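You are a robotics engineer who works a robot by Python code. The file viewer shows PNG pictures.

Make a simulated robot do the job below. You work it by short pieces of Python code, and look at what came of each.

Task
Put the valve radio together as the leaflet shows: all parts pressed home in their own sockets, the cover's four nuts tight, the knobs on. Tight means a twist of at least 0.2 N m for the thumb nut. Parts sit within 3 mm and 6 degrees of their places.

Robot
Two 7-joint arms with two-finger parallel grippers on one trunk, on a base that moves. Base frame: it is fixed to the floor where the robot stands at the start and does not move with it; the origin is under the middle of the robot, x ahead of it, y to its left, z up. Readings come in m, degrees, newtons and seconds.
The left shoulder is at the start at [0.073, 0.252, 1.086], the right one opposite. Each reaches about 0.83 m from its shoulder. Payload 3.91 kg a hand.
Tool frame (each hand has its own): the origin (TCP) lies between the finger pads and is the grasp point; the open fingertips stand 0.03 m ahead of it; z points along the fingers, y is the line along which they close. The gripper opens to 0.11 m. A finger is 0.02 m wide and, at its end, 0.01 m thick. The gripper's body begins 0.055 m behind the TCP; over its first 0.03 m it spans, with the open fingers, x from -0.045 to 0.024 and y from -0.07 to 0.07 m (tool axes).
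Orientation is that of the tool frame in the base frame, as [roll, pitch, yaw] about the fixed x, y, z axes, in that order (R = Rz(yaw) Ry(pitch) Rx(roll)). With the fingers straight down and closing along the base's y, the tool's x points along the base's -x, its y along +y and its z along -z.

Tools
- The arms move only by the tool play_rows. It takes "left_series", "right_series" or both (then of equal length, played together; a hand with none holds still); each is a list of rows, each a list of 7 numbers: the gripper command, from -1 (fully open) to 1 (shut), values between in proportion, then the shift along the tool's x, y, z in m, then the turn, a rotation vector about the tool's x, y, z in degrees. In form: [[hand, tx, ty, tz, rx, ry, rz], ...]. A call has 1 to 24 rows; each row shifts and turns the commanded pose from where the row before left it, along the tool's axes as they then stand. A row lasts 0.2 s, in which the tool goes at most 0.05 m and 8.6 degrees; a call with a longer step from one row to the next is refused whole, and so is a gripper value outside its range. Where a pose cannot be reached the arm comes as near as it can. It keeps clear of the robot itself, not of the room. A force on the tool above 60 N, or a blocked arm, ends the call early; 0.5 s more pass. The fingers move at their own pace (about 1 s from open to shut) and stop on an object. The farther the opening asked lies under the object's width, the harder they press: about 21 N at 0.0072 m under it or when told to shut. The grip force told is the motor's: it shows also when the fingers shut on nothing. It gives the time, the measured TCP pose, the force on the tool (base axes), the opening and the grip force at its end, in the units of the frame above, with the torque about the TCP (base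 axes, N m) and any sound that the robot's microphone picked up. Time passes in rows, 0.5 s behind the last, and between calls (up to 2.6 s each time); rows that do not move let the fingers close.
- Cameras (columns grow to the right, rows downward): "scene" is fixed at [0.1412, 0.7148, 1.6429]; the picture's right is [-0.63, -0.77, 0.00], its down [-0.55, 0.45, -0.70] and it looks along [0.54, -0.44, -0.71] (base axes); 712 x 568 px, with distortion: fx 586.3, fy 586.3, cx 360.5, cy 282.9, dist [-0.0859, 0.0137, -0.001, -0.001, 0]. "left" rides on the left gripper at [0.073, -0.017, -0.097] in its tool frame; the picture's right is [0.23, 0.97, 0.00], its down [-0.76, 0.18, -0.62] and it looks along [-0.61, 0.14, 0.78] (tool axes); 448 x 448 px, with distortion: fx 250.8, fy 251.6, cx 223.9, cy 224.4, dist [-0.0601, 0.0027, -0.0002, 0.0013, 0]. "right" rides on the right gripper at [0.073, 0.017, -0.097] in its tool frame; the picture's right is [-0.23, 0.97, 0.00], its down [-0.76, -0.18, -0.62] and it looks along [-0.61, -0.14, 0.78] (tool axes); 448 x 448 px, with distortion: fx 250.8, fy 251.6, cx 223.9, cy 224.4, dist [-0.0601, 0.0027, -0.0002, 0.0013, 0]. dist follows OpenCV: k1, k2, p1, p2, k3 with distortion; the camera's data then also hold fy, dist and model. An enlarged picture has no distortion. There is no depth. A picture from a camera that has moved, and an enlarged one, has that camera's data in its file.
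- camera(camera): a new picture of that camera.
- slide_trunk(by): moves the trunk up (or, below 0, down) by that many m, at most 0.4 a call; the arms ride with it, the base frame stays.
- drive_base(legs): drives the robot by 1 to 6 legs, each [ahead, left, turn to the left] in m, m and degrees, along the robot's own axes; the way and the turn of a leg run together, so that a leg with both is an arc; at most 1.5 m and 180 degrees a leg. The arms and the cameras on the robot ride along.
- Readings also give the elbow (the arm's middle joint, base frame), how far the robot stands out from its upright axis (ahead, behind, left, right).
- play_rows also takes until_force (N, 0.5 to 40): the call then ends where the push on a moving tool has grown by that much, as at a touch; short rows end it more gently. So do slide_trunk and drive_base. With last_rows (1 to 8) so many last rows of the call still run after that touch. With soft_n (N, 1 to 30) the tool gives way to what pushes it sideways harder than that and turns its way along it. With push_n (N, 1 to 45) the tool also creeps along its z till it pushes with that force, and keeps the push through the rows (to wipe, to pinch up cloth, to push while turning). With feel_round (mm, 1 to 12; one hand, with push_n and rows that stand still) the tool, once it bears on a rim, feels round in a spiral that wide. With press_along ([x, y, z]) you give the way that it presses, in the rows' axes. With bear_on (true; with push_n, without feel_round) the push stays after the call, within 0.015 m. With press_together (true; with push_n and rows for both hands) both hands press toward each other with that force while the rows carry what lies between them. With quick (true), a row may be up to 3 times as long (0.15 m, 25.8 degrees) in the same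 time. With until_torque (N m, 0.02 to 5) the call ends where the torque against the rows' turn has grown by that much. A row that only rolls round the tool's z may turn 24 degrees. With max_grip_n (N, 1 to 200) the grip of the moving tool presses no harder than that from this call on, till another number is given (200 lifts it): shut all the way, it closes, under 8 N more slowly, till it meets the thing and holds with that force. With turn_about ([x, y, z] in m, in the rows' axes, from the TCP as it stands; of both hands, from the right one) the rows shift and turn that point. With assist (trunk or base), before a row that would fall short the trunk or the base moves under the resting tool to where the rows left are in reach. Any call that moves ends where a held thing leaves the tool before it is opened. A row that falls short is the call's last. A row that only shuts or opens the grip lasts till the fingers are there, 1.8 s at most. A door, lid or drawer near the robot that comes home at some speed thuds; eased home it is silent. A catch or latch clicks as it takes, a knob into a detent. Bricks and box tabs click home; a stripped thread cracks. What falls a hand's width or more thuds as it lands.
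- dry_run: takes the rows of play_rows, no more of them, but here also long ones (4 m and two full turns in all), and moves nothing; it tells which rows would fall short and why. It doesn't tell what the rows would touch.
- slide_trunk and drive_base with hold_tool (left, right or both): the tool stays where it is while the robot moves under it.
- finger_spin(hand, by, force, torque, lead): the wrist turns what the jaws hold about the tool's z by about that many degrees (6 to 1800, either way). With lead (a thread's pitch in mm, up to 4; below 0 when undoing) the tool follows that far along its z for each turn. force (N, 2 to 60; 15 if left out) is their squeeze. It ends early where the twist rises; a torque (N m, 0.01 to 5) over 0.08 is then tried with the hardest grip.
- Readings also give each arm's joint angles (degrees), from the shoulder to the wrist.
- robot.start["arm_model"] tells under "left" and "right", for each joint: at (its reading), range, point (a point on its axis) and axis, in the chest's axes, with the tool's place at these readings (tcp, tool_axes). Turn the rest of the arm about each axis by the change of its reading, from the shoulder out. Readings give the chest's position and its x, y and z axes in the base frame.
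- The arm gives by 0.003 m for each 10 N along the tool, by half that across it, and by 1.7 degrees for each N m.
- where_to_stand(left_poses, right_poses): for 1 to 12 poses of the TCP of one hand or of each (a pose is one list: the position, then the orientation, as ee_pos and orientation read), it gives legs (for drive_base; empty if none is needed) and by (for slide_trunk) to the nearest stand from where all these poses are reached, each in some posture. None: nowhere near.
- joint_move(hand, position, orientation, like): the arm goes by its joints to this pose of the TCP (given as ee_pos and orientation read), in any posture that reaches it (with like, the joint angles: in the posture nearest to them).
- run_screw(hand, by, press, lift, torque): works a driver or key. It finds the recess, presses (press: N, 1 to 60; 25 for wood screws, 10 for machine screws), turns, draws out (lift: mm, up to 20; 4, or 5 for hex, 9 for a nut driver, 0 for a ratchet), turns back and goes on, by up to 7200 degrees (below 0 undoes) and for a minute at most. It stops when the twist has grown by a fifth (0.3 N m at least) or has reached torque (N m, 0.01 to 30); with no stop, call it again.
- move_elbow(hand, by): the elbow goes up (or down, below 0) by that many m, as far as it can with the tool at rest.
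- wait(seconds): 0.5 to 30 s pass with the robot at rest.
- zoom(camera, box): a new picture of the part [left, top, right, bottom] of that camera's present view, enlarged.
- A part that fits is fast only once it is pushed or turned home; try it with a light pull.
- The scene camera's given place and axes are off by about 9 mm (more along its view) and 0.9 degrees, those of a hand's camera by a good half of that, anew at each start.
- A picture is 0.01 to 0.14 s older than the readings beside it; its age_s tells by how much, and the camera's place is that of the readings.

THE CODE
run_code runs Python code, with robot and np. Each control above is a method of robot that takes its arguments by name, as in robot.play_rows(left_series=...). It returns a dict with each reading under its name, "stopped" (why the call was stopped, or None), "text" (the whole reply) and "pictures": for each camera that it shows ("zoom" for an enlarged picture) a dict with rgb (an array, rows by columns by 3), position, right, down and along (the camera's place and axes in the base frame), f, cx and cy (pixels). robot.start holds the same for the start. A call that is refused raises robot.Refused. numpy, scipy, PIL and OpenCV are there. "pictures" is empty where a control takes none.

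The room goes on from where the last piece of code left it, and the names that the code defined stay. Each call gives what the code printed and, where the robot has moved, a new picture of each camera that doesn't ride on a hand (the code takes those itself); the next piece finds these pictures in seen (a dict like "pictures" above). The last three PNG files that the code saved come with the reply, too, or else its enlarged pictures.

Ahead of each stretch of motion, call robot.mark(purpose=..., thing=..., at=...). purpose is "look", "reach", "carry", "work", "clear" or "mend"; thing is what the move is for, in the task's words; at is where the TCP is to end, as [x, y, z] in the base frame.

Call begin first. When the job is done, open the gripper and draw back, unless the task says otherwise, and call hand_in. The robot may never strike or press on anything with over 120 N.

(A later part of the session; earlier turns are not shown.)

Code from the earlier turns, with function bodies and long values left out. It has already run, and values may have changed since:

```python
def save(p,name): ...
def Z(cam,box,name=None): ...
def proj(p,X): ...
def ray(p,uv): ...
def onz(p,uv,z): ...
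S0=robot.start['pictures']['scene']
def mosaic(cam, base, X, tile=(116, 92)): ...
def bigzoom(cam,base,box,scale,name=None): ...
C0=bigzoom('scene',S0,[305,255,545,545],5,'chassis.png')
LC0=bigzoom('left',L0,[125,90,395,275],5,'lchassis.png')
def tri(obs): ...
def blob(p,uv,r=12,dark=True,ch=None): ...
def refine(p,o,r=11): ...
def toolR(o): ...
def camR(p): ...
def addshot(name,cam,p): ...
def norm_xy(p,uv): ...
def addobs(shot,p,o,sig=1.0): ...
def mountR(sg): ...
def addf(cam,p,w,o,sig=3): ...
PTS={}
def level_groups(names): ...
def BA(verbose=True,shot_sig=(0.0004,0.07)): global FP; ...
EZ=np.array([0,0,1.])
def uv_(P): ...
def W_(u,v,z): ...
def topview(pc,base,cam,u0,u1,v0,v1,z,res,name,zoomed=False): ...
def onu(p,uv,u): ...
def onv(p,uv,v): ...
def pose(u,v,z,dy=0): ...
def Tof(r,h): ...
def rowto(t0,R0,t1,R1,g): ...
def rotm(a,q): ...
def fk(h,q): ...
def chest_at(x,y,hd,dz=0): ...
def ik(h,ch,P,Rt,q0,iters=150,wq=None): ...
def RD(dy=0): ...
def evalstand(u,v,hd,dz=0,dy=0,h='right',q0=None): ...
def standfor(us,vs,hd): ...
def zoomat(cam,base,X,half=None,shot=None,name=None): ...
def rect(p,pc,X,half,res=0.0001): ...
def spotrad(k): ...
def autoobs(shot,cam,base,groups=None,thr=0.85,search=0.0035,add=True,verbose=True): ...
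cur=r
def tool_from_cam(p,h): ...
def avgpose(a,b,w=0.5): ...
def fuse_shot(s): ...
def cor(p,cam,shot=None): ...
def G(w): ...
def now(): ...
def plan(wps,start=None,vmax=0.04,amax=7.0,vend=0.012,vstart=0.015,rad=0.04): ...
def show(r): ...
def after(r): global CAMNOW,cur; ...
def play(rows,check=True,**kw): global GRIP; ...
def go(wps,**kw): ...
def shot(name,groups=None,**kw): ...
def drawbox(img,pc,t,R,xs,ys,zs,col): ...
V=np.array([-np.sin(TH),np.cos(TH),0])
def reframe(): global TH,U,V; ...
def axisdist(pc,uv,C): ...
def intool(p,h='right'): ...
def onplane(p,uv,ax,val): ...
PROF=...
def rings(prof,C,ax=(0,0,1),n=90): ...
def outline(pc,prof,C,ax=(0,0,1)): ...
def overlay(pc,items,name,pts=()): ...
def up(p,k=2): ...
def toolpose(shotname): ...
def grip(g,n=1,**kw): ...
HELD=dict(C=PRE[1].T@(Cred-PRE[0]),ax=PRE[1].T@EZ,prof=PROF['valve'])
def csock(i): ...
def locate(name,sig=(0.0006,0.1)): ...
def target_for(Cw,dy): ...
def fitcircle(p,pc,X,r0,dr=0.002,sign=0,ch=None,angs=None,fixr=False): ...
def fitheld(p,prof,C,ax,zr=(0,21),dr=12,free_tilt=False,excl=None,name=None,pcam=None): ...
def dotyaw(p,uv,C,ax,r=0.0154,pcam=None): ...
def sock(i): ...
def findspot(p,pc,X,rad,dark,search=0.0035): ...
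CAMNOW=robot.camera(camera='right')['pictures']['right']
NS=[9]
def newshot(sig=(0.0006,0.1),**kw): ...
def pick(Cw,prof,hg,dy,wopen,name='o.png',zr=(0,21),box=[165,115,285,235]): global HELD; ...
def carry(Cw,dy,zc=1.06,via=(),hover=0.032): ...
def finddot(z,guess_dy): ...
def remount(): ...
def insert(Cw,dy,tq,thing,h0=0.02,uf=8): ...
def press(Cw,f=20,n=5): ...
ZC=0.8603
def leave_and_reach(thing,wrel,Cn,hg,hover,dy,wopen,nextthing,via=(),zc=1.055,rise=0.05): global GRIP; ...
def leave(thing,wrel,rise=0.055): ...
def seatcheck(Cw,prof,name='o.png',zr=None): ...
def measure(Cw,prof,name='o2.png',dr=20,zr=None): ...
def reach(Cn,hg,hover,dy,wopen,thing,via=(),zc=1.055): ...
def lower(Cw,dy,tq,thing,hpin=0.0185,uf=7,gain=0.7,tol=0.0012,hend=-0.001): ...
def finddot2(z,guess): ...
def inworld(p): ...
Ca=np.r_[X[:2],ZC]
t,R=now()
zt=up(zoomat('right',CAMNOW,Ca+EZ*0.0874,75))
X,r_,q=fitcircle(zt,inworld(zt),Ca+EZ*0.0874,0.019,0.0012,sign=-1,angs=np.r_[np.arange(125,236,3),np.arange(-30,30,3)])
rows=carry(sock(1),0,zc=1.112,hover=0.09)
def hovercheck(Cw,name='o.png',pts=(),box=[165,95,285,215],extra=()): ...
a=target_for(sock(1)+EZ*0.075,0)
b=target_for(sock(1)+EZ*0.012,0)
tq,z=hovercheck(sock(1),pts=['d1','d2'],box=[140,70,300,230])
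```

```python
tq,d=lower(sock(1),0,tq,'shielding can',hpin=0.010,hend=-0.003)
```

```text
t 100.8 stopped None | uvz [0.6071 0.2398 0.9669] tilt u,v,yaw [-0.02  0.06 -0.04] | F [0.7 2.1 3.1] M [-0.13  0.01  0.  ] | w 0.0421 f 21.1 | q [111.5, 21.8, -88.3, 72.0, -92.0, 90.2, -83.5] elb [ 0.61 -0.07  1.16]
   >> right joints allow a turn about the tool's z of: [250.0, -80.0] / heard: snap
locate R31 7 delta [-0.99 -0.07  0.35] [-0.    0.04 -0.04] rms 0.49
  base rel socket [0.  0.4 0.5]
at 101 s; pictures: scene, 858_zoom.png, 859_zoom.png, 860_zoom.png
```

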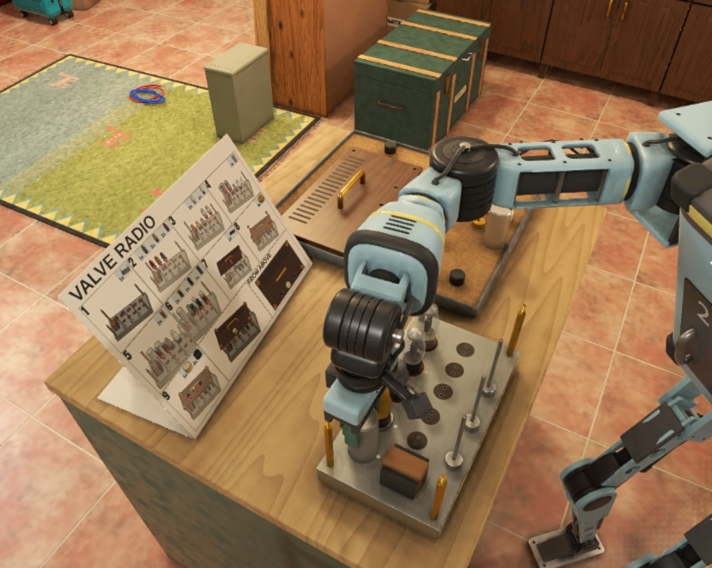

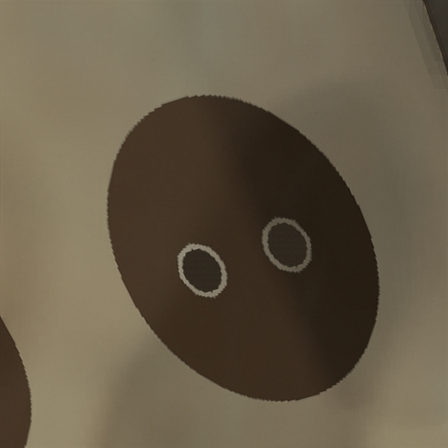

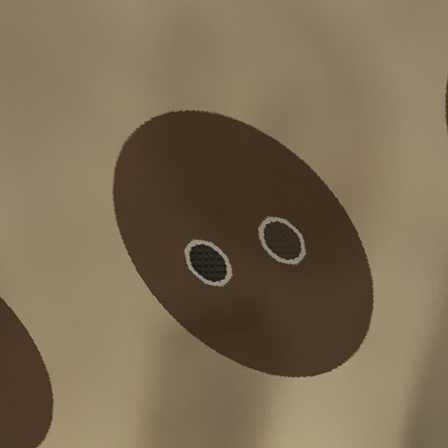

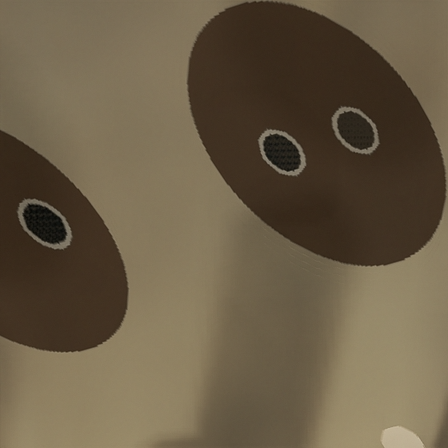

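```python
leave('shielding can',0.052,rise=0.05)
seatcheck(sock(1),PROF['can'])
Ca=W_(0.5940,-0.3028,ZC)
reach(Ca,0.088,0.125,-40,0.062,'second shielding can')
t,R=now(); z=up(zoomat('right',CAMNOW,Ca+EZ*0.05,75))
X,r_,q=fitcircle(z,inworld(z),Ca+EZ*0.0874,0.019,0.003,sign=-1); print(uv_(X),r_,q); Ca=np.r_[X[:2],ZC]
overlay(intool(z),[(PROF['can'],R.T@(Ca-t),R.T@EZ)],'o2.png')
```

```text
t 102.2 stopped None | uvz [0.6053 0.2384 1.0159] tilt u,v,yaw [ 0.   -0.01 -0.04] | F [ 0.   0.8 -0.1] M [0.   0.   0.01] | w 0.0522 f 0.1 | q [116.3, 21.9, -87.8, 72.1, -88.5, 93.8, -83.3] elb [ 0.61 -0.07  1.18]
   >> right joints allow a turn about the tool's z of: [250.0, -80.0]
R32 8 offset mm [ 0.79 -0.43] spread [0.05 0.2 ]
locate R32 8 delta [-0.14 -0.06 -0.28] [ 0.03  0.02 -0.  ] rms 0.38
rows 16
t 105.8 stopped None | uvz [ 0.5965 -0.3015  0.9836] tilt u,v,yaw [ -0.22  -0.2  -39.46] | F [-0.5 -0.6 -0.3] M [0. 0. 0.] | w 0.0609 f 0.1 | q [110.3, 124.7, -85.8, 138.8, -87.9, 89.3, -80.0] elb [ 0.42 -0.55  1.18]
   >> right joints allow a turn about the tool's z of: [250.0, -90.0]
[ 0.5936 -0.3017  0.9477] 0.018850937687356902 0.9222222222222223
at 106 s; pictures: scene, o.png, o2.png
```

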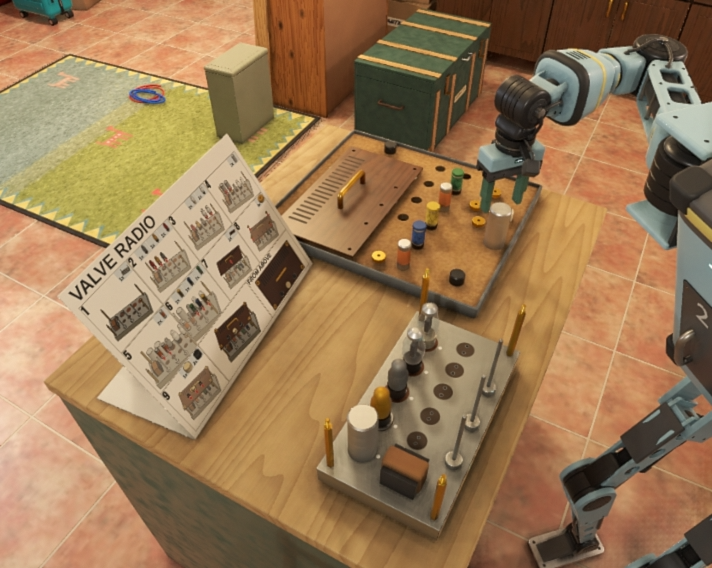

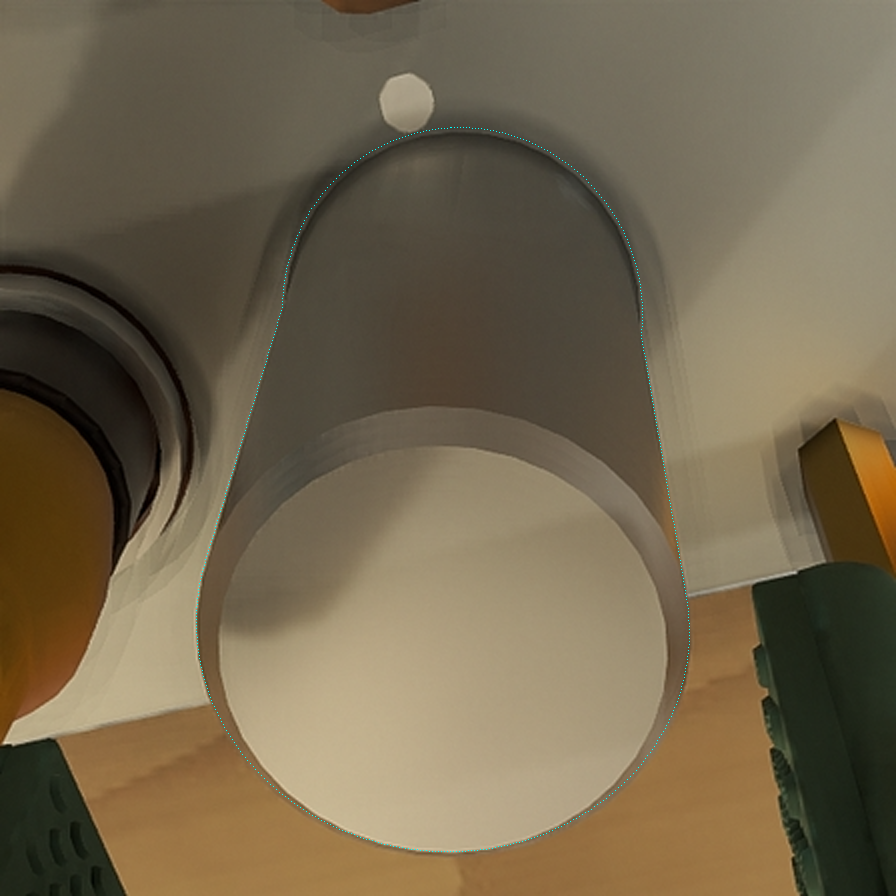

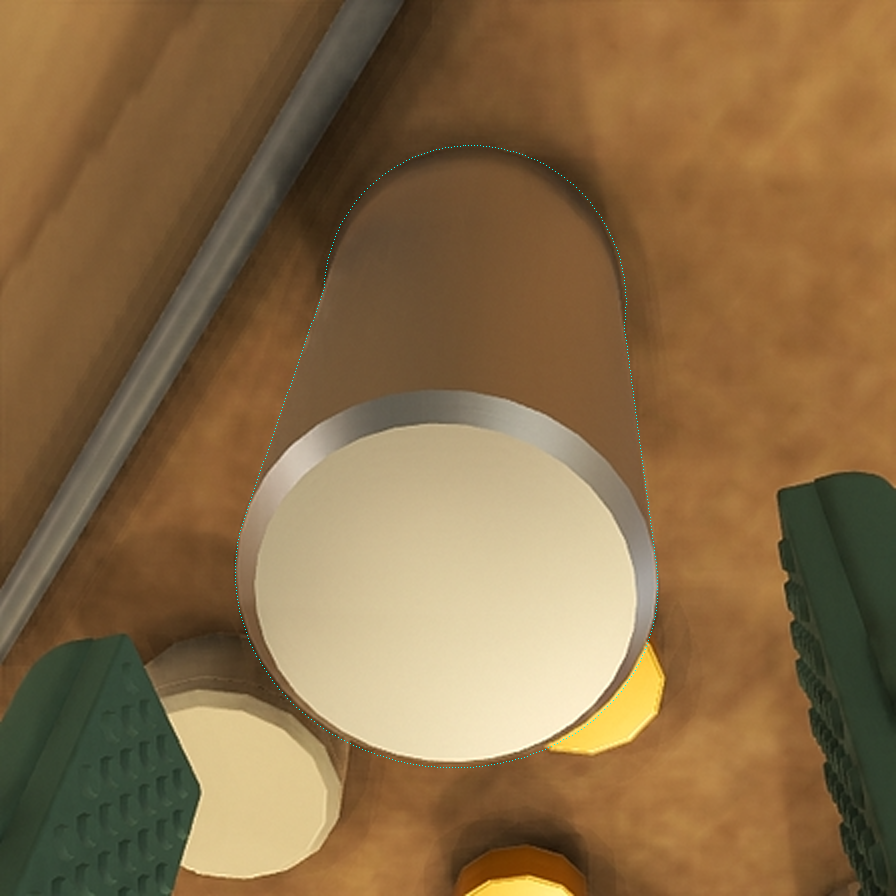

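```python
z=pick(Ca,PROF['can'],0.088,-40,0.060,zr=(0,50),name='o2.png',box=[150,100,300,250])
t,R=now(); zt=up(zoomat('right',CAMNOW,Ca+EZ*0.0874,75)); X,r_,q=fitcircle(zt,inworld(zt),Ca+EZ*0.0874,0.019,0.0015,sign=-1,angs=np.r_[np.arange(125,236,3),np.arange(-30,30,3)]-40); Xt=R.T@(X-t); print('top in tool',Xt,r_,q)
cp=intool(zt)['position']; Xt2=cp+(Xt-cp)*0.01895/r_; print('depth-corrected top',Xt2)
assert 0.040<cur['right_gripper_width']<0.044 and abs(Xt2[2]-Xt[2])<0.003
HELD['C'][2]+=Xt2[2]-Xt[2]
robot.mark(purpose='carry',thing='second shielding can',at=[float(x) for x in sock(2)+EZ*0.087])
play(carry(sock(2),-40,zc=1.112,hover=0.095))
tq,z=hovercheck(sock(2),pts=['d1','d2'],box=[140,70,300,230],extra=[(PROF['valve'],sock(2))])
```

```text
t 108.1 stopped None | uvz [ 0.5946 -0.3024  0.9489] tilt u,v,yaw [  0.15   0.31 -40.5 ] | F [ 0.1  0.4 -0.5] M [0.   0.   0.03] | w 0.0424 f 21.2 | q [110.2, 124.5, -95.0, 138.7, -94.3, 83.5, -78.8] elb [ 0.42 -0.56  1.18]
   >> right joints allow a turn about the tool's z of: [250.0, -90.0]
held [ 0.0006 -0.0002  0.0886] [-0.0002 -0.0002  0.0886] 0.73
top in tool [ 0.0001 -0.0001  0.0012] 0.018893038589740403 0.7017543859649122
depth-corrected top [-0.0001 -0.0001  0.0015]
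rows 19
t 112.3 stopped None | uvz [0.6033 0.1827 1.0635] tilt u,v,yaw [  0.25   0.11 -39.62] | F [-0.4  0.7  0. ] M [-0.01 -0.01  0.02] | w 0.0424 f 21.3 | q [120.0, 31.4, -85.8, 85.8, -84.9, 97.7, -39.1] elb [ 0.63 -0.12  1.21]
   >> right joints allow a turn about the tool's z of: [210.0, -130.0]
R33 15 offset mm [ 0.66 -0.58] spread [0.06 0.15]
locate R33 15 delta [-0.07  0.28 -0.1 ] [ 0.02  0.   -0.04] rms 0.52
held [-0.0002 -0.0002  0.0889] [-0.0002 -0.0003  0.0889] 0.81
base rel socket mm [-1.7 -0.1 94.7] axis [-0.22 -0.05]
at 112 s; pictures: scene, o2.png, o.png
```

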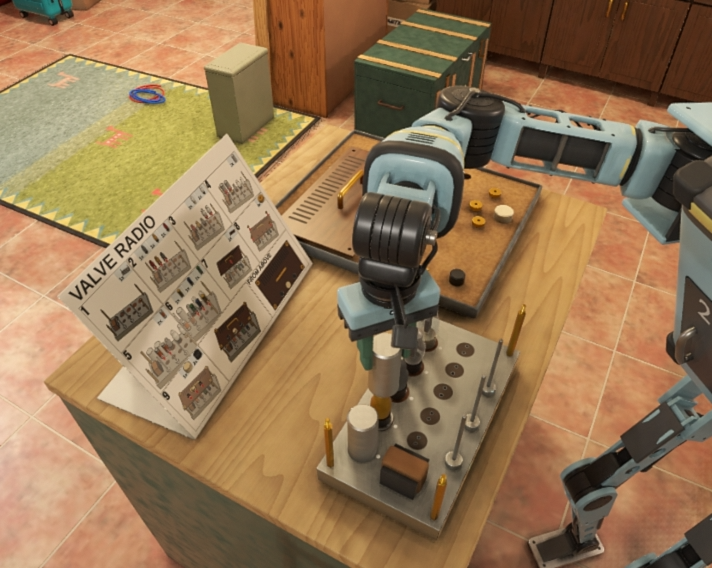

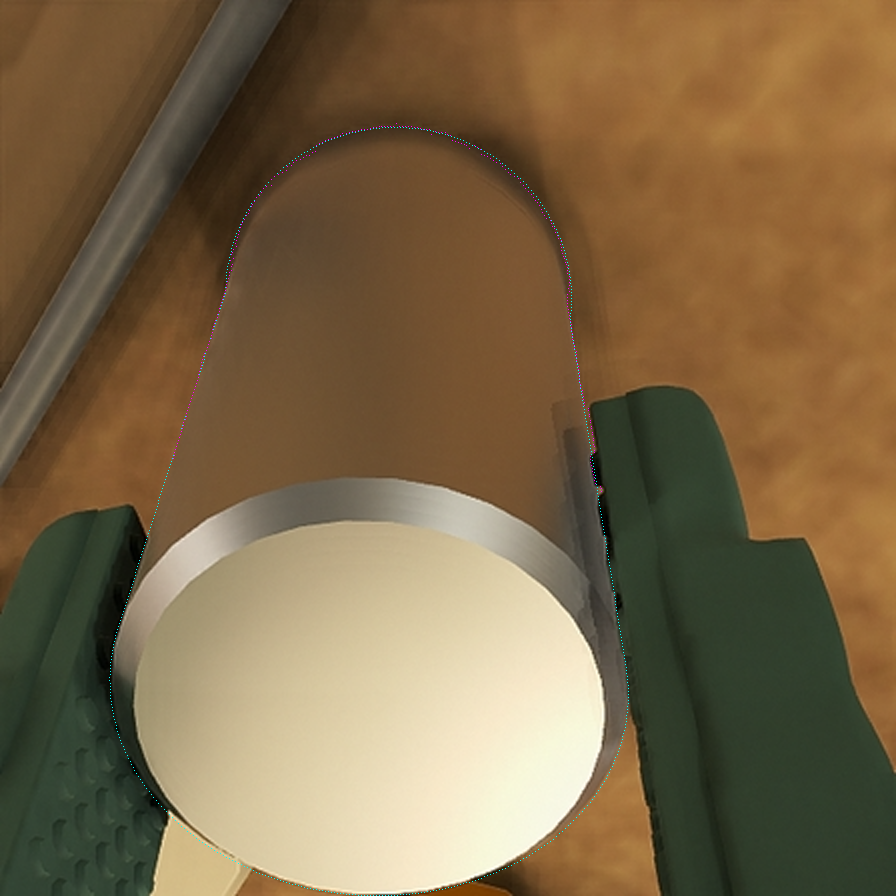

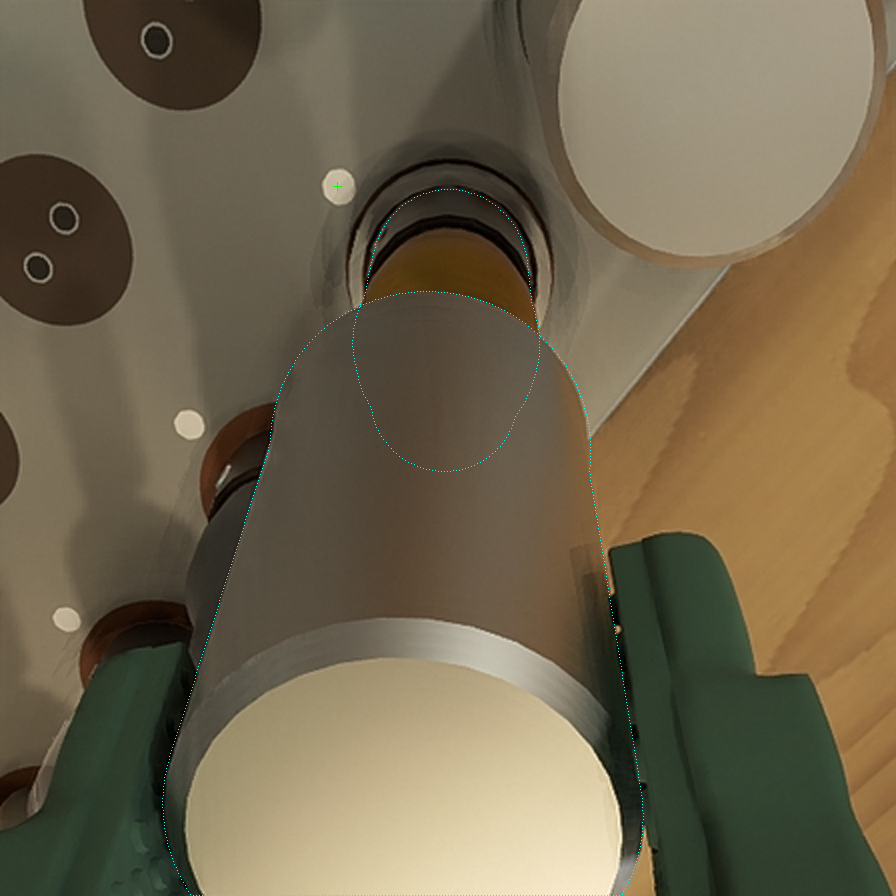

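```python
robot.mark(purpose='work',thing='second shielding can',at=[float(x) for x in sock(2)+EZ*0.089])
a=target_for(sock(2)+EZ*0.078,-40); b=target_for(sock(2)+EZ*0.012,-40)
go([(a[0],a[1],1.0,0.005),(b[0],b[1],1.0)],start=tq,vmax=0.013,vstart=0.008,vend=0.005)
tq,z=hovercheck(sock(2),pts=['d1','d2'],box=[140,70,300,230])
tq,d=lower(sock(2),-40,tq,'second shielding can',hpin=0.010,hend=-0.003)
z=up(Z('right',[140,70,300,230])); overlay(cor(z,'right','R%d'%NS[0]),[(HELD['prof'],sock(2),EZ)],'o.png')
```

```text
t 114.4 stopped None | uvz [0.6054 0.1834 0.9814] tilt u,v,yaw [ -0.07   0.46 -40.25] | F [ 0.7  0.1 -0.7] M [0.04 0.01 0.01] | w 0.0424 f 21.0 | q [112.5, 32.3, -88.6, 87.0, -90.3, 90.7, -38.8] elb [ 0.63 -0.13  1.16]
   >> right joints allow a turn about the tool's z of: [210.0, -130.0]
R34 14 offset mm [-0.18  0.28] spread [0.07 0.24]
locate R34 14 delta [ 0.23 -0.6   0.36] [-0.01 -0.02  0.04] rms 0.46
held [-0.0002 -0.0003  0.0889] [-0.0002 -0.0002  0.0889] 0.75
base rel socket mm [ 0.2 -0.5 13. ] axis [0.2  0.17]
t 116.0 stopped stopped in row 4 (right hand): the force on the tool changed by as much as was asked; the commanded pose now lies on the row's line, as far along as the tool got | uvz [0.6062 0.1834 0.9688] tilt u,v,yaw [  0.23   0.21 -39.79] | F [-0.8  1.2 -0.6] M [-0.01 -0.01 -0.03] | w 0.0424 f 21.1 | q [111.4, 32.3, -89.1, 87.1, -91.5, 89.5, -38.9] elb [ 0.64 -0.12  1.16]
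   >> right joints allow a turn about the tool's z of: [210.0, -130.0] / heard: snap / stopped in row 4 (right hand): the force on the tool changed by as much as was asked; the commanded pose now lies on the row's line, as far along as the tool got
locate R35 14 delta [-0.71 -0.07  0.6 ] [-0.04  0.03 -0.1 ] rms 0.43
  base rel socket [0.2 0.1 0.7]
at 116 s; pictures: scene, o.png
```

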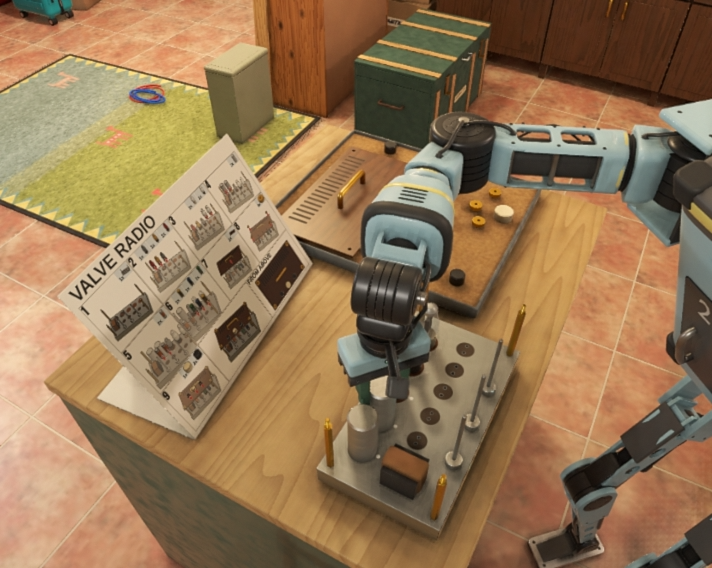

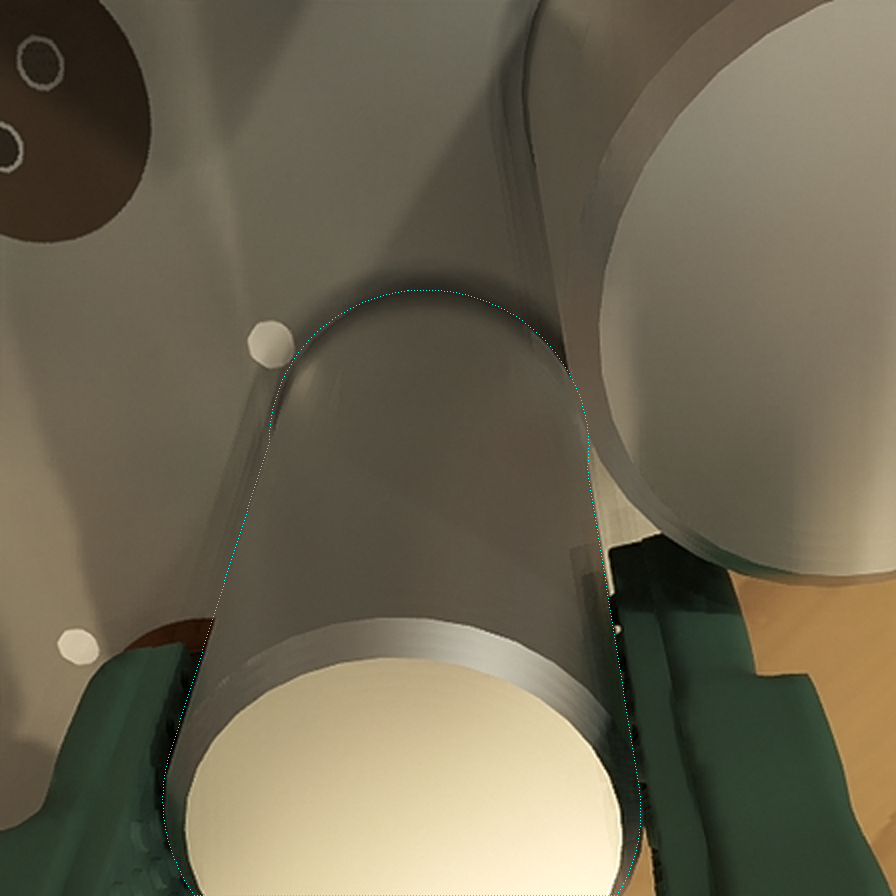

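```python
c0=cor(C0,'scene'); l0=cor(LC0,'left','L0')
for a,b in [((629,1032),(996,306)),((456,950),(985,459)),((625,1062),(1027,292)),((440,964),(1015,466))]:
    X,e=tri([(c0,a),(l0,b)]); print(uv_(X),round(e,4))
print(uv_(csock(1)),uv_(csock(2)),uv_(csock(3)))
PROF['cap']=[(0,12.3),(1,12.5),(58.8,12.5),(60.3,11)]
leave('second shielding can',0.051,rise=0.05)
seatcheck(sock(2),PROF['can'])
Cc=W_(0.7256,-0.1507,ZC)
reach(Cc,0.068,0.10,0,0.044,'capacitor')
Cc=measure(Cc,PROF['cap'])
```

```text
[0.5078 0.2289 0.9191] 0.0001
[0.5593 0.2292 0.9186] 0.0
[0.5051 0.2376 0.9194] 0.0001
[0.5605 0.2373 0.9233] 0.0002
[0.5411 0.1892 0.8799] [0.541  0.1421 0.8798] [0.541  0.0921 0.8798]
t 117.7 stopped None | uvz [0.6046 0.1816 1.0183] tilt u,v,yaw [  0.29   0.28 -39.85] | F [ 0.4  0.2 -0.2] M [-0.02  0.01  0.  ] | w 0.0512 f 0.1 | q [115.4, 32.3, -86.6, 87.2, -88.3, 94.3, -38.8] elb [ 0.64 -0.12  1.18]
   >> right joints allow a turn about the tool's z of: [210.0, -130.0]
R36 13 offset mm [-0.24 -0.03] spread [0.05 0.07]
locate R36 13 delta [0.4  0.03 0.51] [-0.03 -0.05 -0.04] rms 0.31
rows 12
t 120.4 stopped None | uvz [ 0.7231 -0.1495  0.9612] tilt u,v,yaw [-0.2  -0.09 -0.06] | F [ 0.   0.  -0.6] M [ 0.02 -0.04  0.  ] | w 0.0442 f 0.1 | q [103.6, 86.8, -84.2, 111.0, -91.8, 87.1, -109.3] elb [ 0.59 -0.43  1.17]
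   >> right joints allow a turn about the tool's z of: [280.0, -60.0]
part [ 0.7257 -0.1493  0.8603] moved mm [ 0.1  1.4 -0. ] in tool [-0.0025  0.0005  0.1009] 0.55
at 120 s; pictures: scene, o.png, o2.png
```

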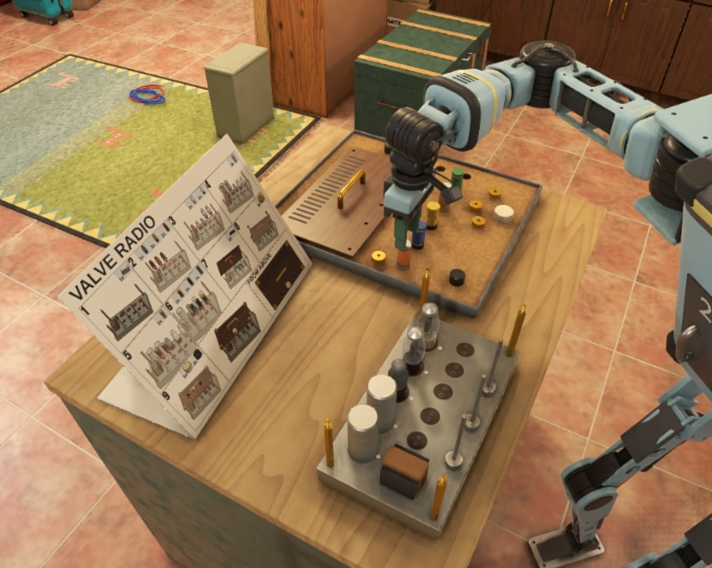

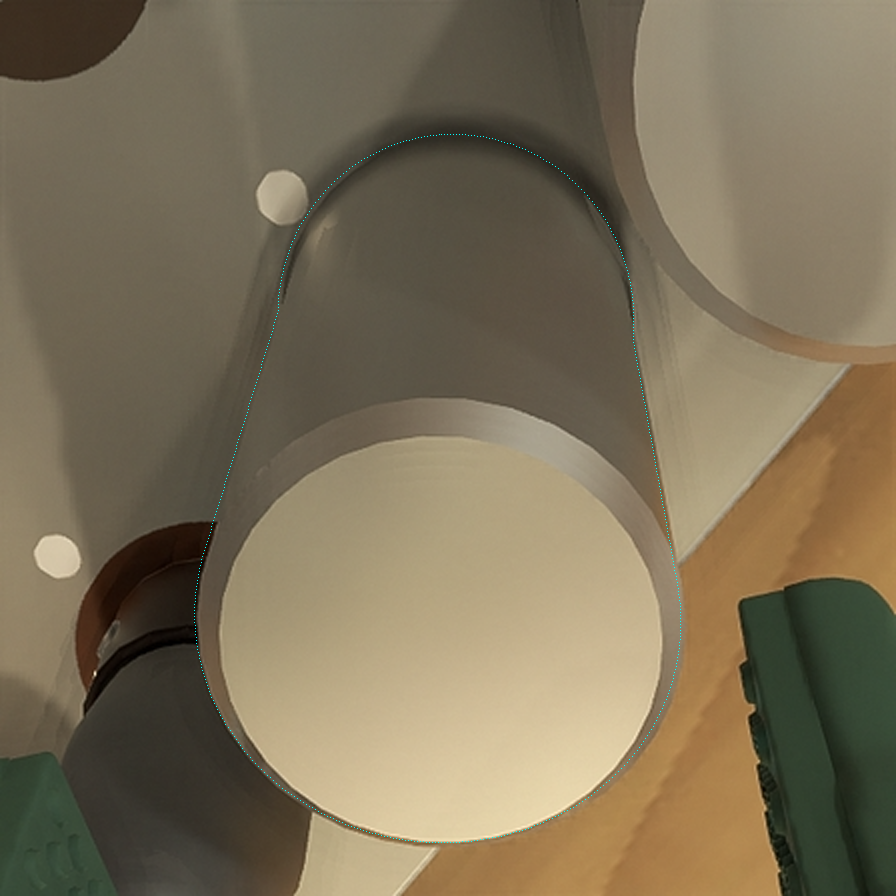

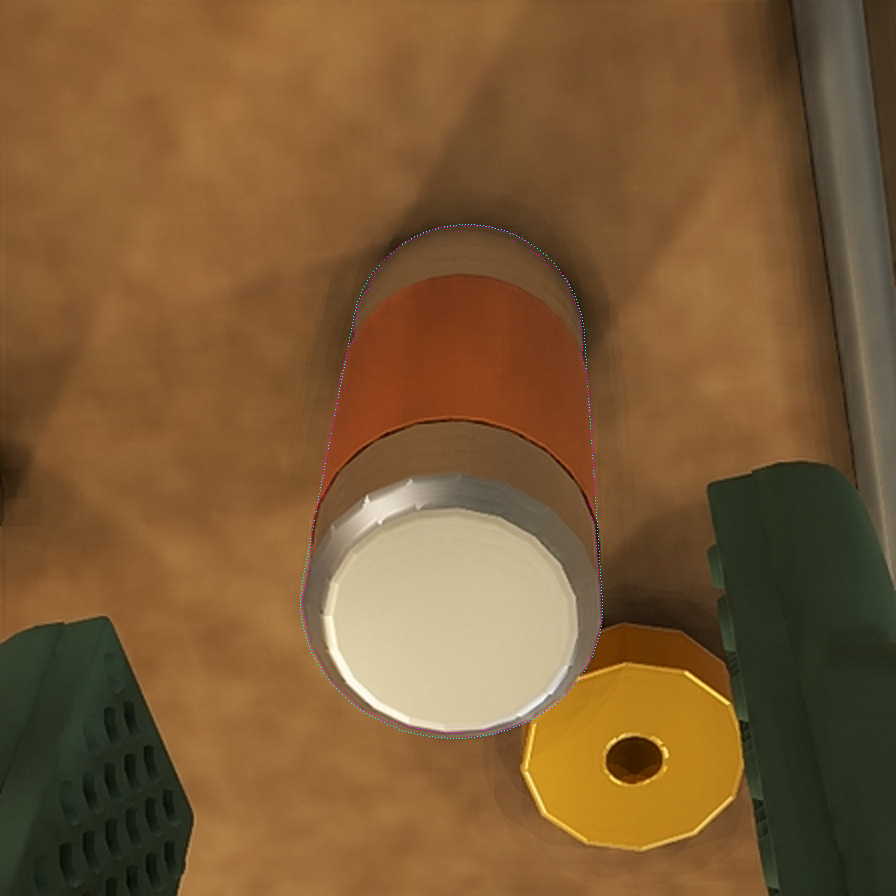

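```python
z=pick(Cc,PROF['cap'],0.068,0,0.042,zr=(0,35),name='o2.png')
assert 0.022<cur['right_gripper_width']<0.027
robot.mark(purpose='carry',thing='capacitor',at=[float(x) for x in csock(1)+EZ*0.068])
def liftlook(half,L=0.011,h=0.03,name='zs.png'):
    t,R=now(); go([(t+EZ*h,R,1.0)],vmax=0.015,vstart=0.008,vend=0.012,check=False)
    t,R=now(); B=t+R@HELD['C']; p=up(zoomat('scene',S0,B+EZ*0.01,30)); pc=cor(p,'scene')
    overlay(pc,[(HELD['prof'],B,R@HELD['ax'])],name,[B+s*half*V-EZ*L for s in (-1,1)]); return p,pc,B
p,pc,B=liftlook(0.0055)
```

```text
t 122.0 stopped None | uvz [ 0.7262 -0.1492  0.9292] tilt u,v,yaw [ 0.12  0.13 -0.18] | F [-0.4 -0.4  0. ] M [ 0.01 -0.    0.03] | w 0.024 f 20.9 | q [100.1, 85.8, -86.0, 109.3, -93.6, 81.9, -109.8] elb [ 0.6  -0.43  1.17]
   >> right joints allow a turn about the tool's z of: [280.0, -60.0]
held [ 0.0004 -0.0003  0.0689] [ 0.0005 -0.0001  0.0689] 0.76
t 123.0 stopped None | uvz [ 0.7256 -0.1493  0.9599] tilt u,v,yaw [ 0.11  0.16 -0.19] | F [ 0.1 -0.  -0.3] M [ 0.04 -0.04  0.01] | w 0.024 f 21.1 | q [102.2, 86.5, -83.0, 110.1, -91.7, 86.6, -109.8] elb [ 0.59 -0.43  1.17]
   >> right joints allow a turn about the tool's z of: [280.0, -60.0]
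at 123 s; pictures: scene, o2.png, zs.png
```

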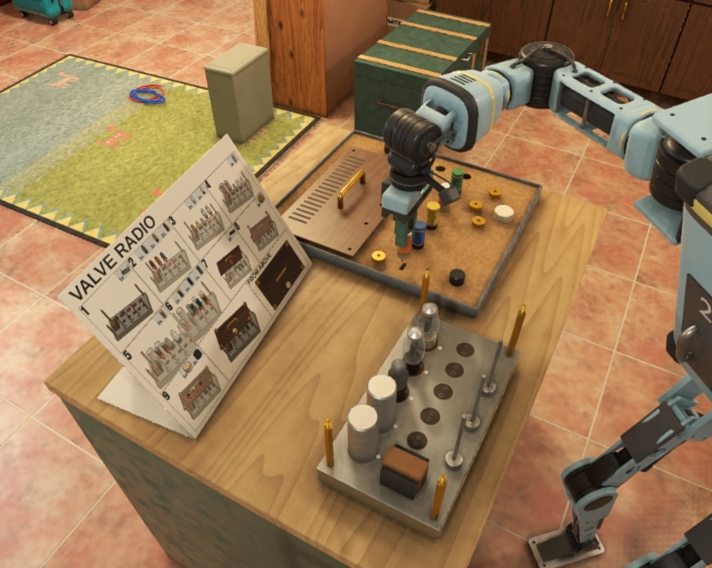

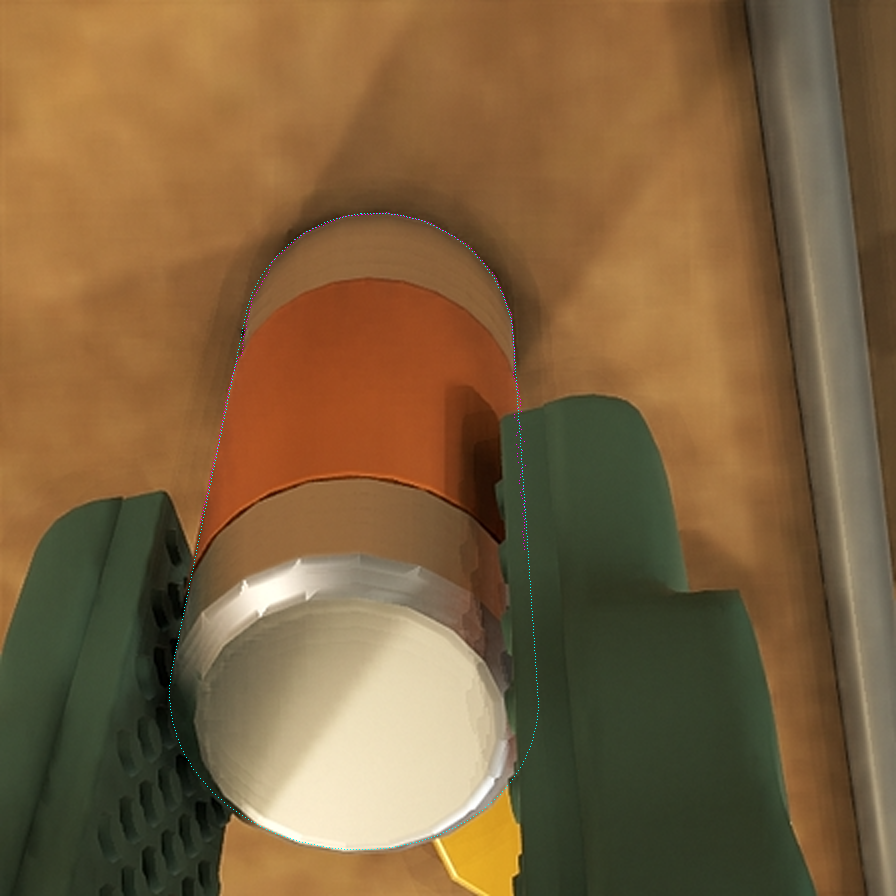

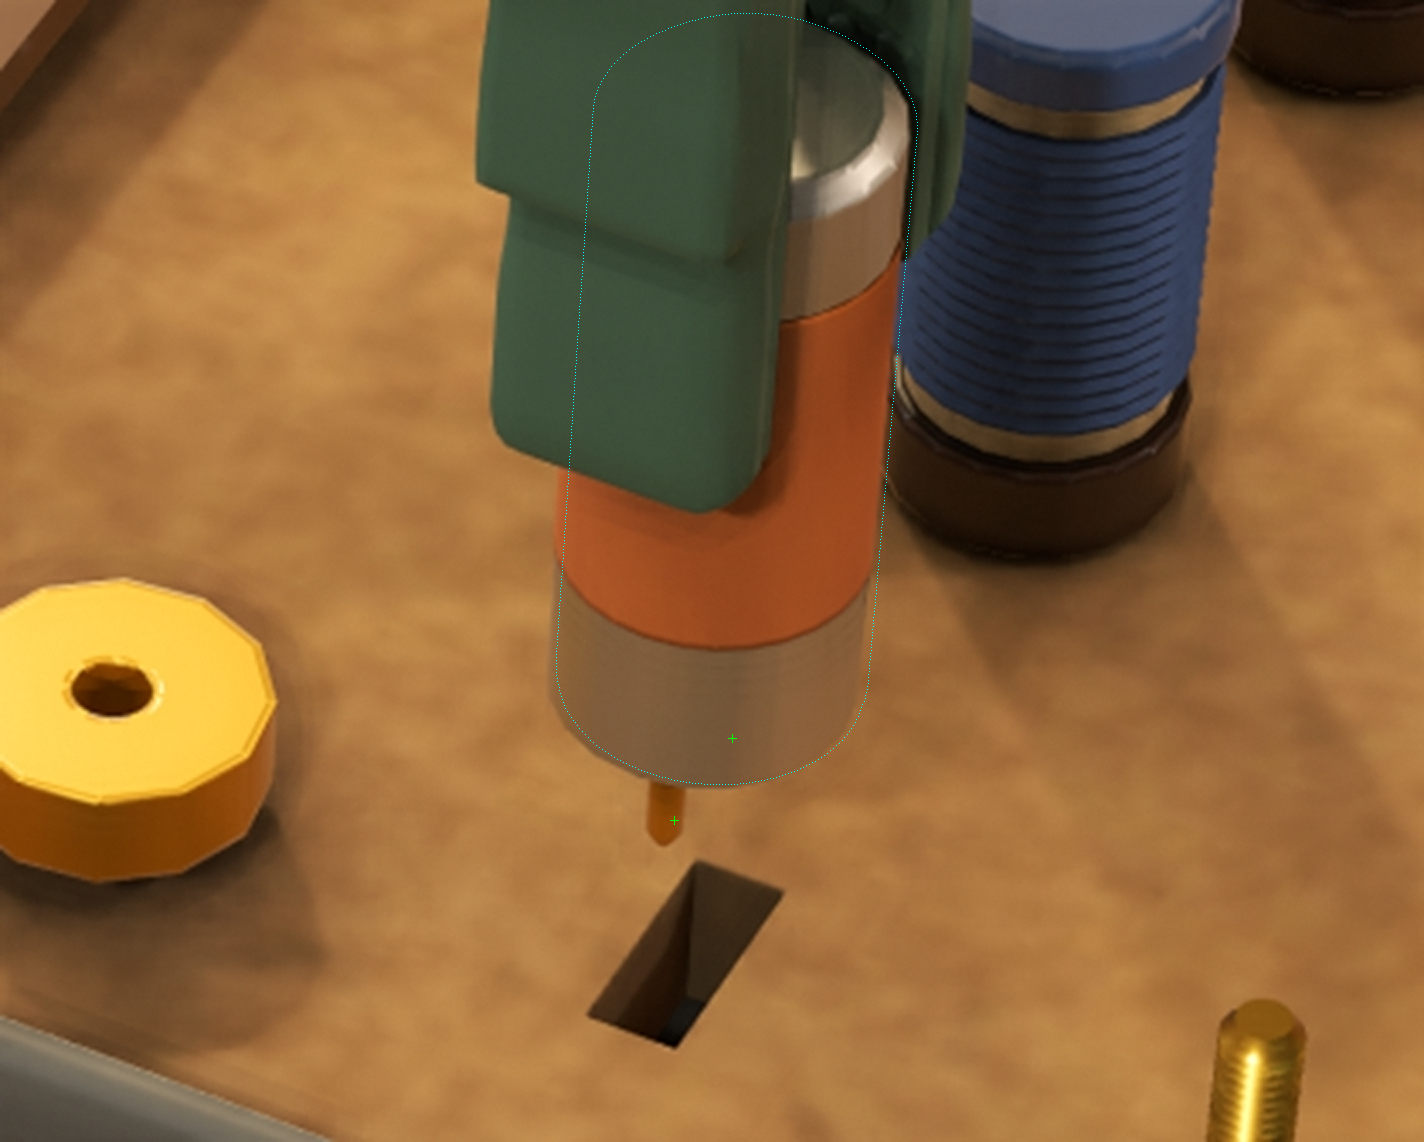

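```python
def carry2(Cw,dy,zc=1.10,via=(),hover=0.028):
    t,R=now(); tp,Rp=target_for(Cw+EZ*hover,dy)
    wps=[(np.r_[t[:2],zc],R,1.0,0.06)]+[(W_(u,v,zc),Rp,1.0,0.06) for u,v in via]+[(np.r_[tp[:2],zc],Rp,1.0,0.045),(tp,Rp,1.0)]
    rows=plan(wps,vmax=0.049,vstart=0.02,vend=0.012); print('rows',len(rows)); return rows
play(carry2(csock(1),0))
tq,z=hovercheck(csock(1),pts=['c1l','c1r'])
```

```text
rows 15
t 126.4 stopped None | uvz [0.542  0.1873 0.9756] tilt u,v,yaw [ 0.11  0.21 -0.17] | F [ 0.  -1.  -0.7] M [-0.03  0.06  0.  ] | w 0.024 f 20.9 | q [109.2, 29.2, -86.2, 94.8, -93.0, 92.1, -68.1] elb [ 0.63 -0.11  1.16]
   >> right joints allow a turn about the tool's z of: [240.0, -100.0]
R37 8 offset mm [ 0.59 -0.04] spread [0.03 0.32]
locate R37 8 delta [-0.23 -0.04  0.72] [-0.06 -0.02  0.01] rms 0.25
held [ 0.0005 -0.0001  0.0689] [ 0.0005 -0.0001  0.0689] 0.74
base rel socket mm [-0.  -2.  27.5] axis [0.08 0.06]
at 126 s; pictures: scene, o.png
```

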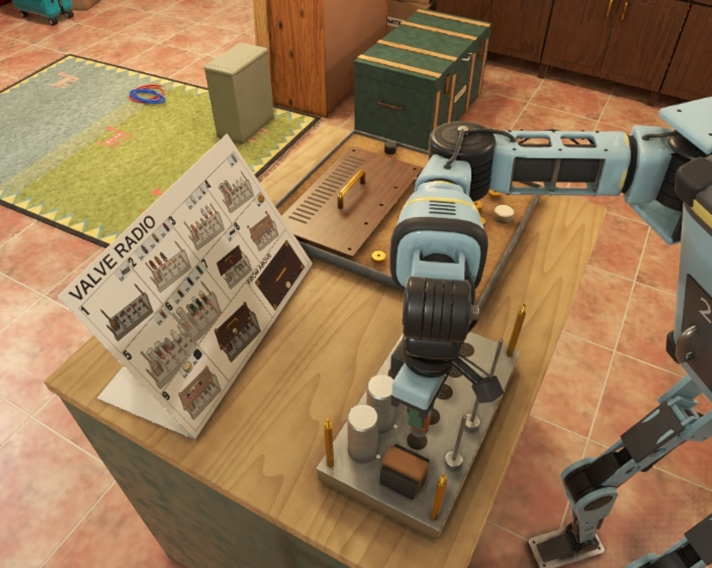

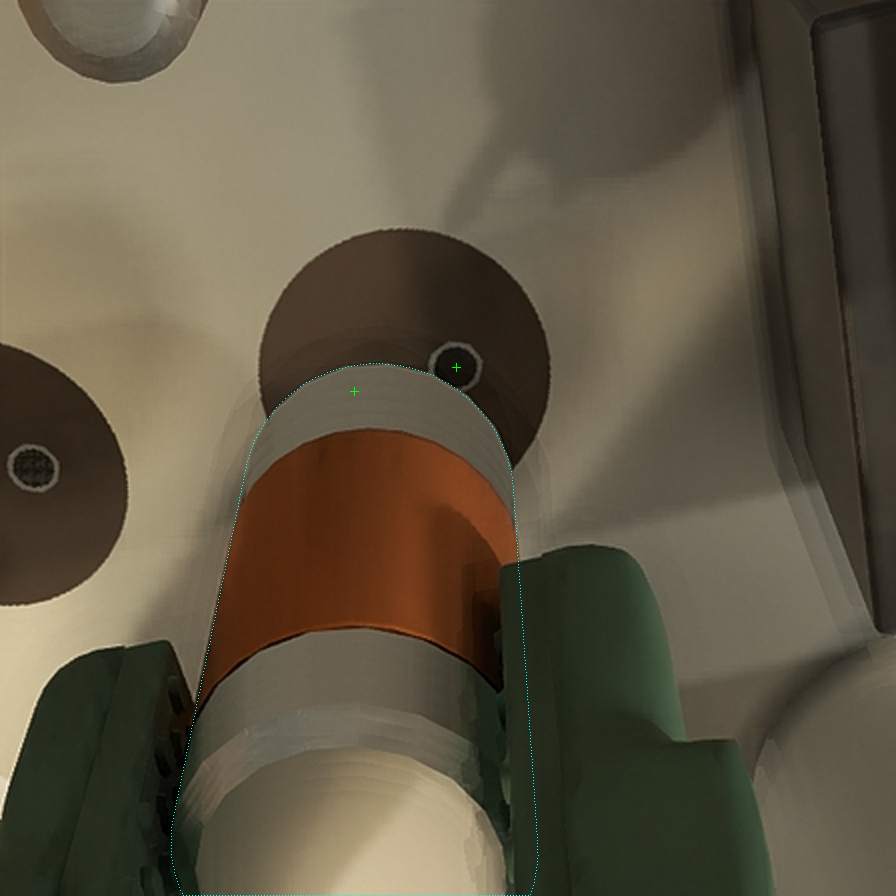

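```python
def snapped(): return 'snap' in cur['text']
tq,d=lower(csock(1),0,tq,'capacitor')
if d[2]<11 and not snapped(): tq,d=press(csock(1),n=5)
```

```text
t 127.2 stopped None | uvz [0.5429 0.1899 0.9675] tilt u,v,yaw [0.2  0.11 0.39] | F [ 0.5 -1.1  0.4] M [ 0.    0.01 -0.05] | w 0.024 f 21.4 | q [108.5, 28.8, -86.5, 94.1, -93.7, 91.4, -68.9] elb [ 0.63 -0.11  1.15]
   >> right joints allow a turn about the tool's z of: [240.0, -100.0]
locate R38 8 delta [-0.44  0.16  0.93] [-0.07 -0.01 -0.06] rms 0.22
  base rel socket [ 0.7  0.8 19.7]
t 128.8 stopped stopped in row 5 (right hand): the force on the tool changed by as much as was asked; the commanded pose now lies on the row's line, as far along as the tool got | uvz [0.5419 0.1893 0.9529] tilt u,v,yaw [ 0.21  0.18 -0.17] | F [-0.5 -0.2 -4.8] M [ 0.06 -0.04 -0.03] | w 0.024 f 21.5 | q [107.1, 28.8, -87.1, 94.2, -95.0, 90.2, -68.2] elb [ 0.63 -0.11  1.14]
   >> right joints allow a turn about the tool's z of: [240.0, -100.0] / stopped in row 5 (right hand): the force on the tool changed by as much as was asked; the commanded pose now lies on the row's line, as far along as the tool got
locate R39 7 delta [-0.29  0.2   0.84] [-0.07 -0.03 -0.02] rms 0.16
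  base rel socket [-0.2  0.3  5. ]
t 130.1 stopped None | uvz [0.5415 0.1897 0.9498] tilt u,v,yaw [ 0.27  0.04 -0.09] | F [ 0.3 -3.7 19.9] M [-0.2   0.03  0.01] | w 0.024 f 21.0 | q [106.6, 28.6, -87.3, 93.8, -95.5, 89.8, -68.5] elb [ 0.63 -0.11  1.14]
   >> right joints allow a turn about the tool's z of: [240.0, -100.0] / heard: snap
R40 6 offset mm [ 0.82 -0.14] spread [0.04 0.26]
locate R40 6 delta [-0.08 -0.25 -0.28] [ 0.04  0.07 -0.03] rms 0.04
base rel socket [-0.3  0.6  0.7]
at 130 s; pictures: scene, o.png
```

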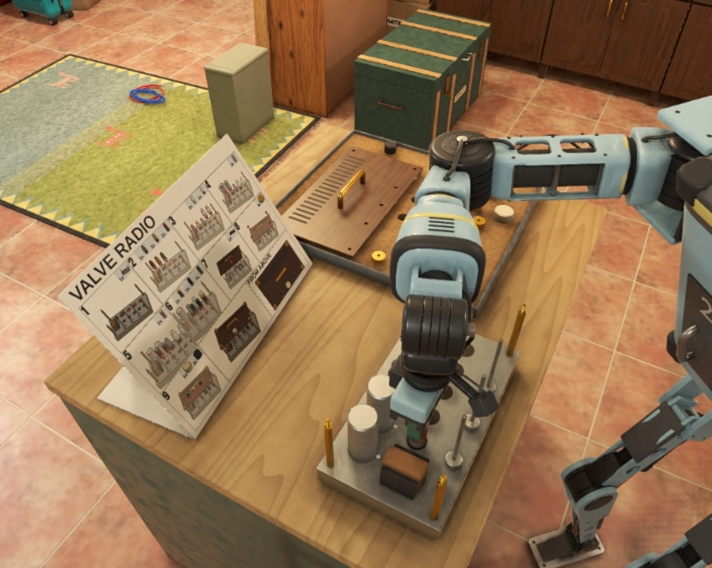

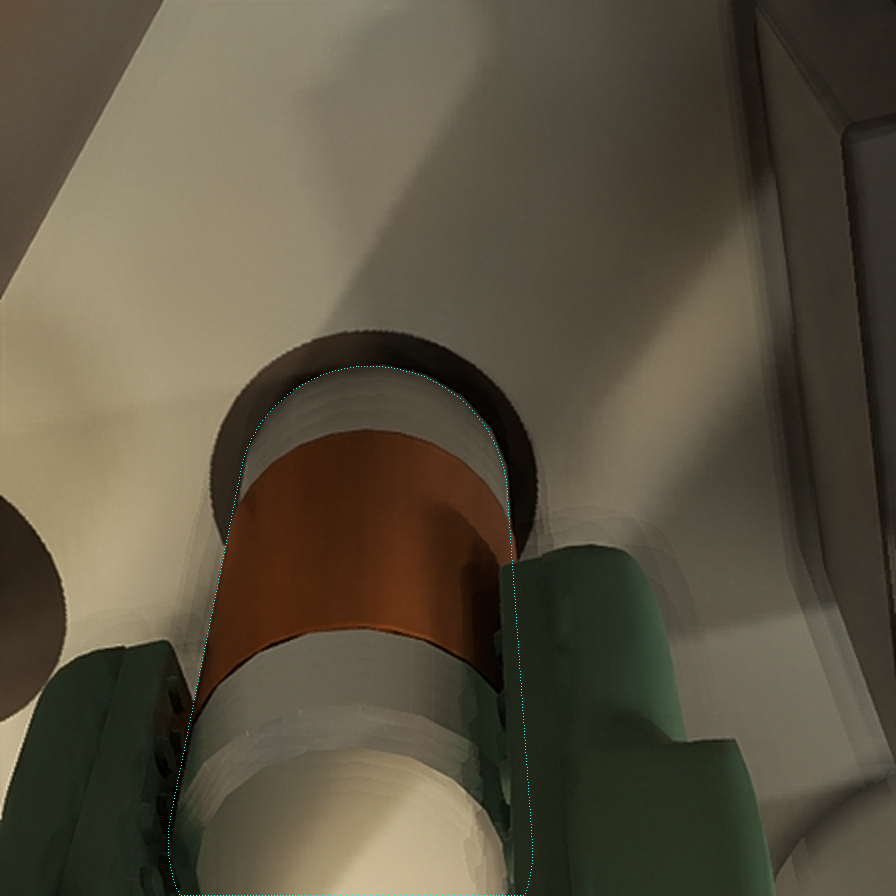

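```python
leave('capacitor',0.036,rise=0.055)
seatcheck(csock(1),PROF['cap'])
Cc=W_(0.7260,-0.3544,ZC)
reach(Cc,0.068,0.10,0,0.044,'second capacitor')
Cc=measure(Cc,PROF['cap'])
```

```text
t 131.6 stopped None | uvz [0.5407 0.1887 1.0004] tilt u,v,yaw [ 0.36  0.1  -0.08] | F [0.2 0.6 0.3] M [-0.01  0.   -0.01] | w 0.0356 f 0.0 | q [110.9, 28.8, -84.3, 94.6, -91.4, 94.6, -67.8] elb [ 0.63 -0.11  1.17]
   >> right joints allow a turn about the tool's z of: [240.0, -100.0]
R41 8 offset mm [-0.19  2.17] spread [0.06 0.44]
locate R41 8 delta [0.1  0.   0.63] [-0.03 -0.05 -0.05] rms 0.18
rows 17
t 135.5 stopped None | uvz [ 0.7282 -0.3523  0.9633] tilt u,v,yaw [-0.13 -0.12 -0.01] | F [-0.6 -0.8 -0.4] M [-0.02  0.01  0.  ] | w 0.0437 f 0.1 | q [109.0, 113.7, -90.6, 108.3, -89.9, 85.2, -138.9] elb [ 0.48 -0.53  1.18]
   >> right joints allow a turn about the tool's z of: [310.0, -30.0]
part [ 0.7263 -0.3537  0.8603] moved mm [ 0.3  0.7 -0. ] in tool [ 0.0021 -0.0012  0.103 ] 0.53
at 136 s; pictures: scene, o.png, o2.png
```

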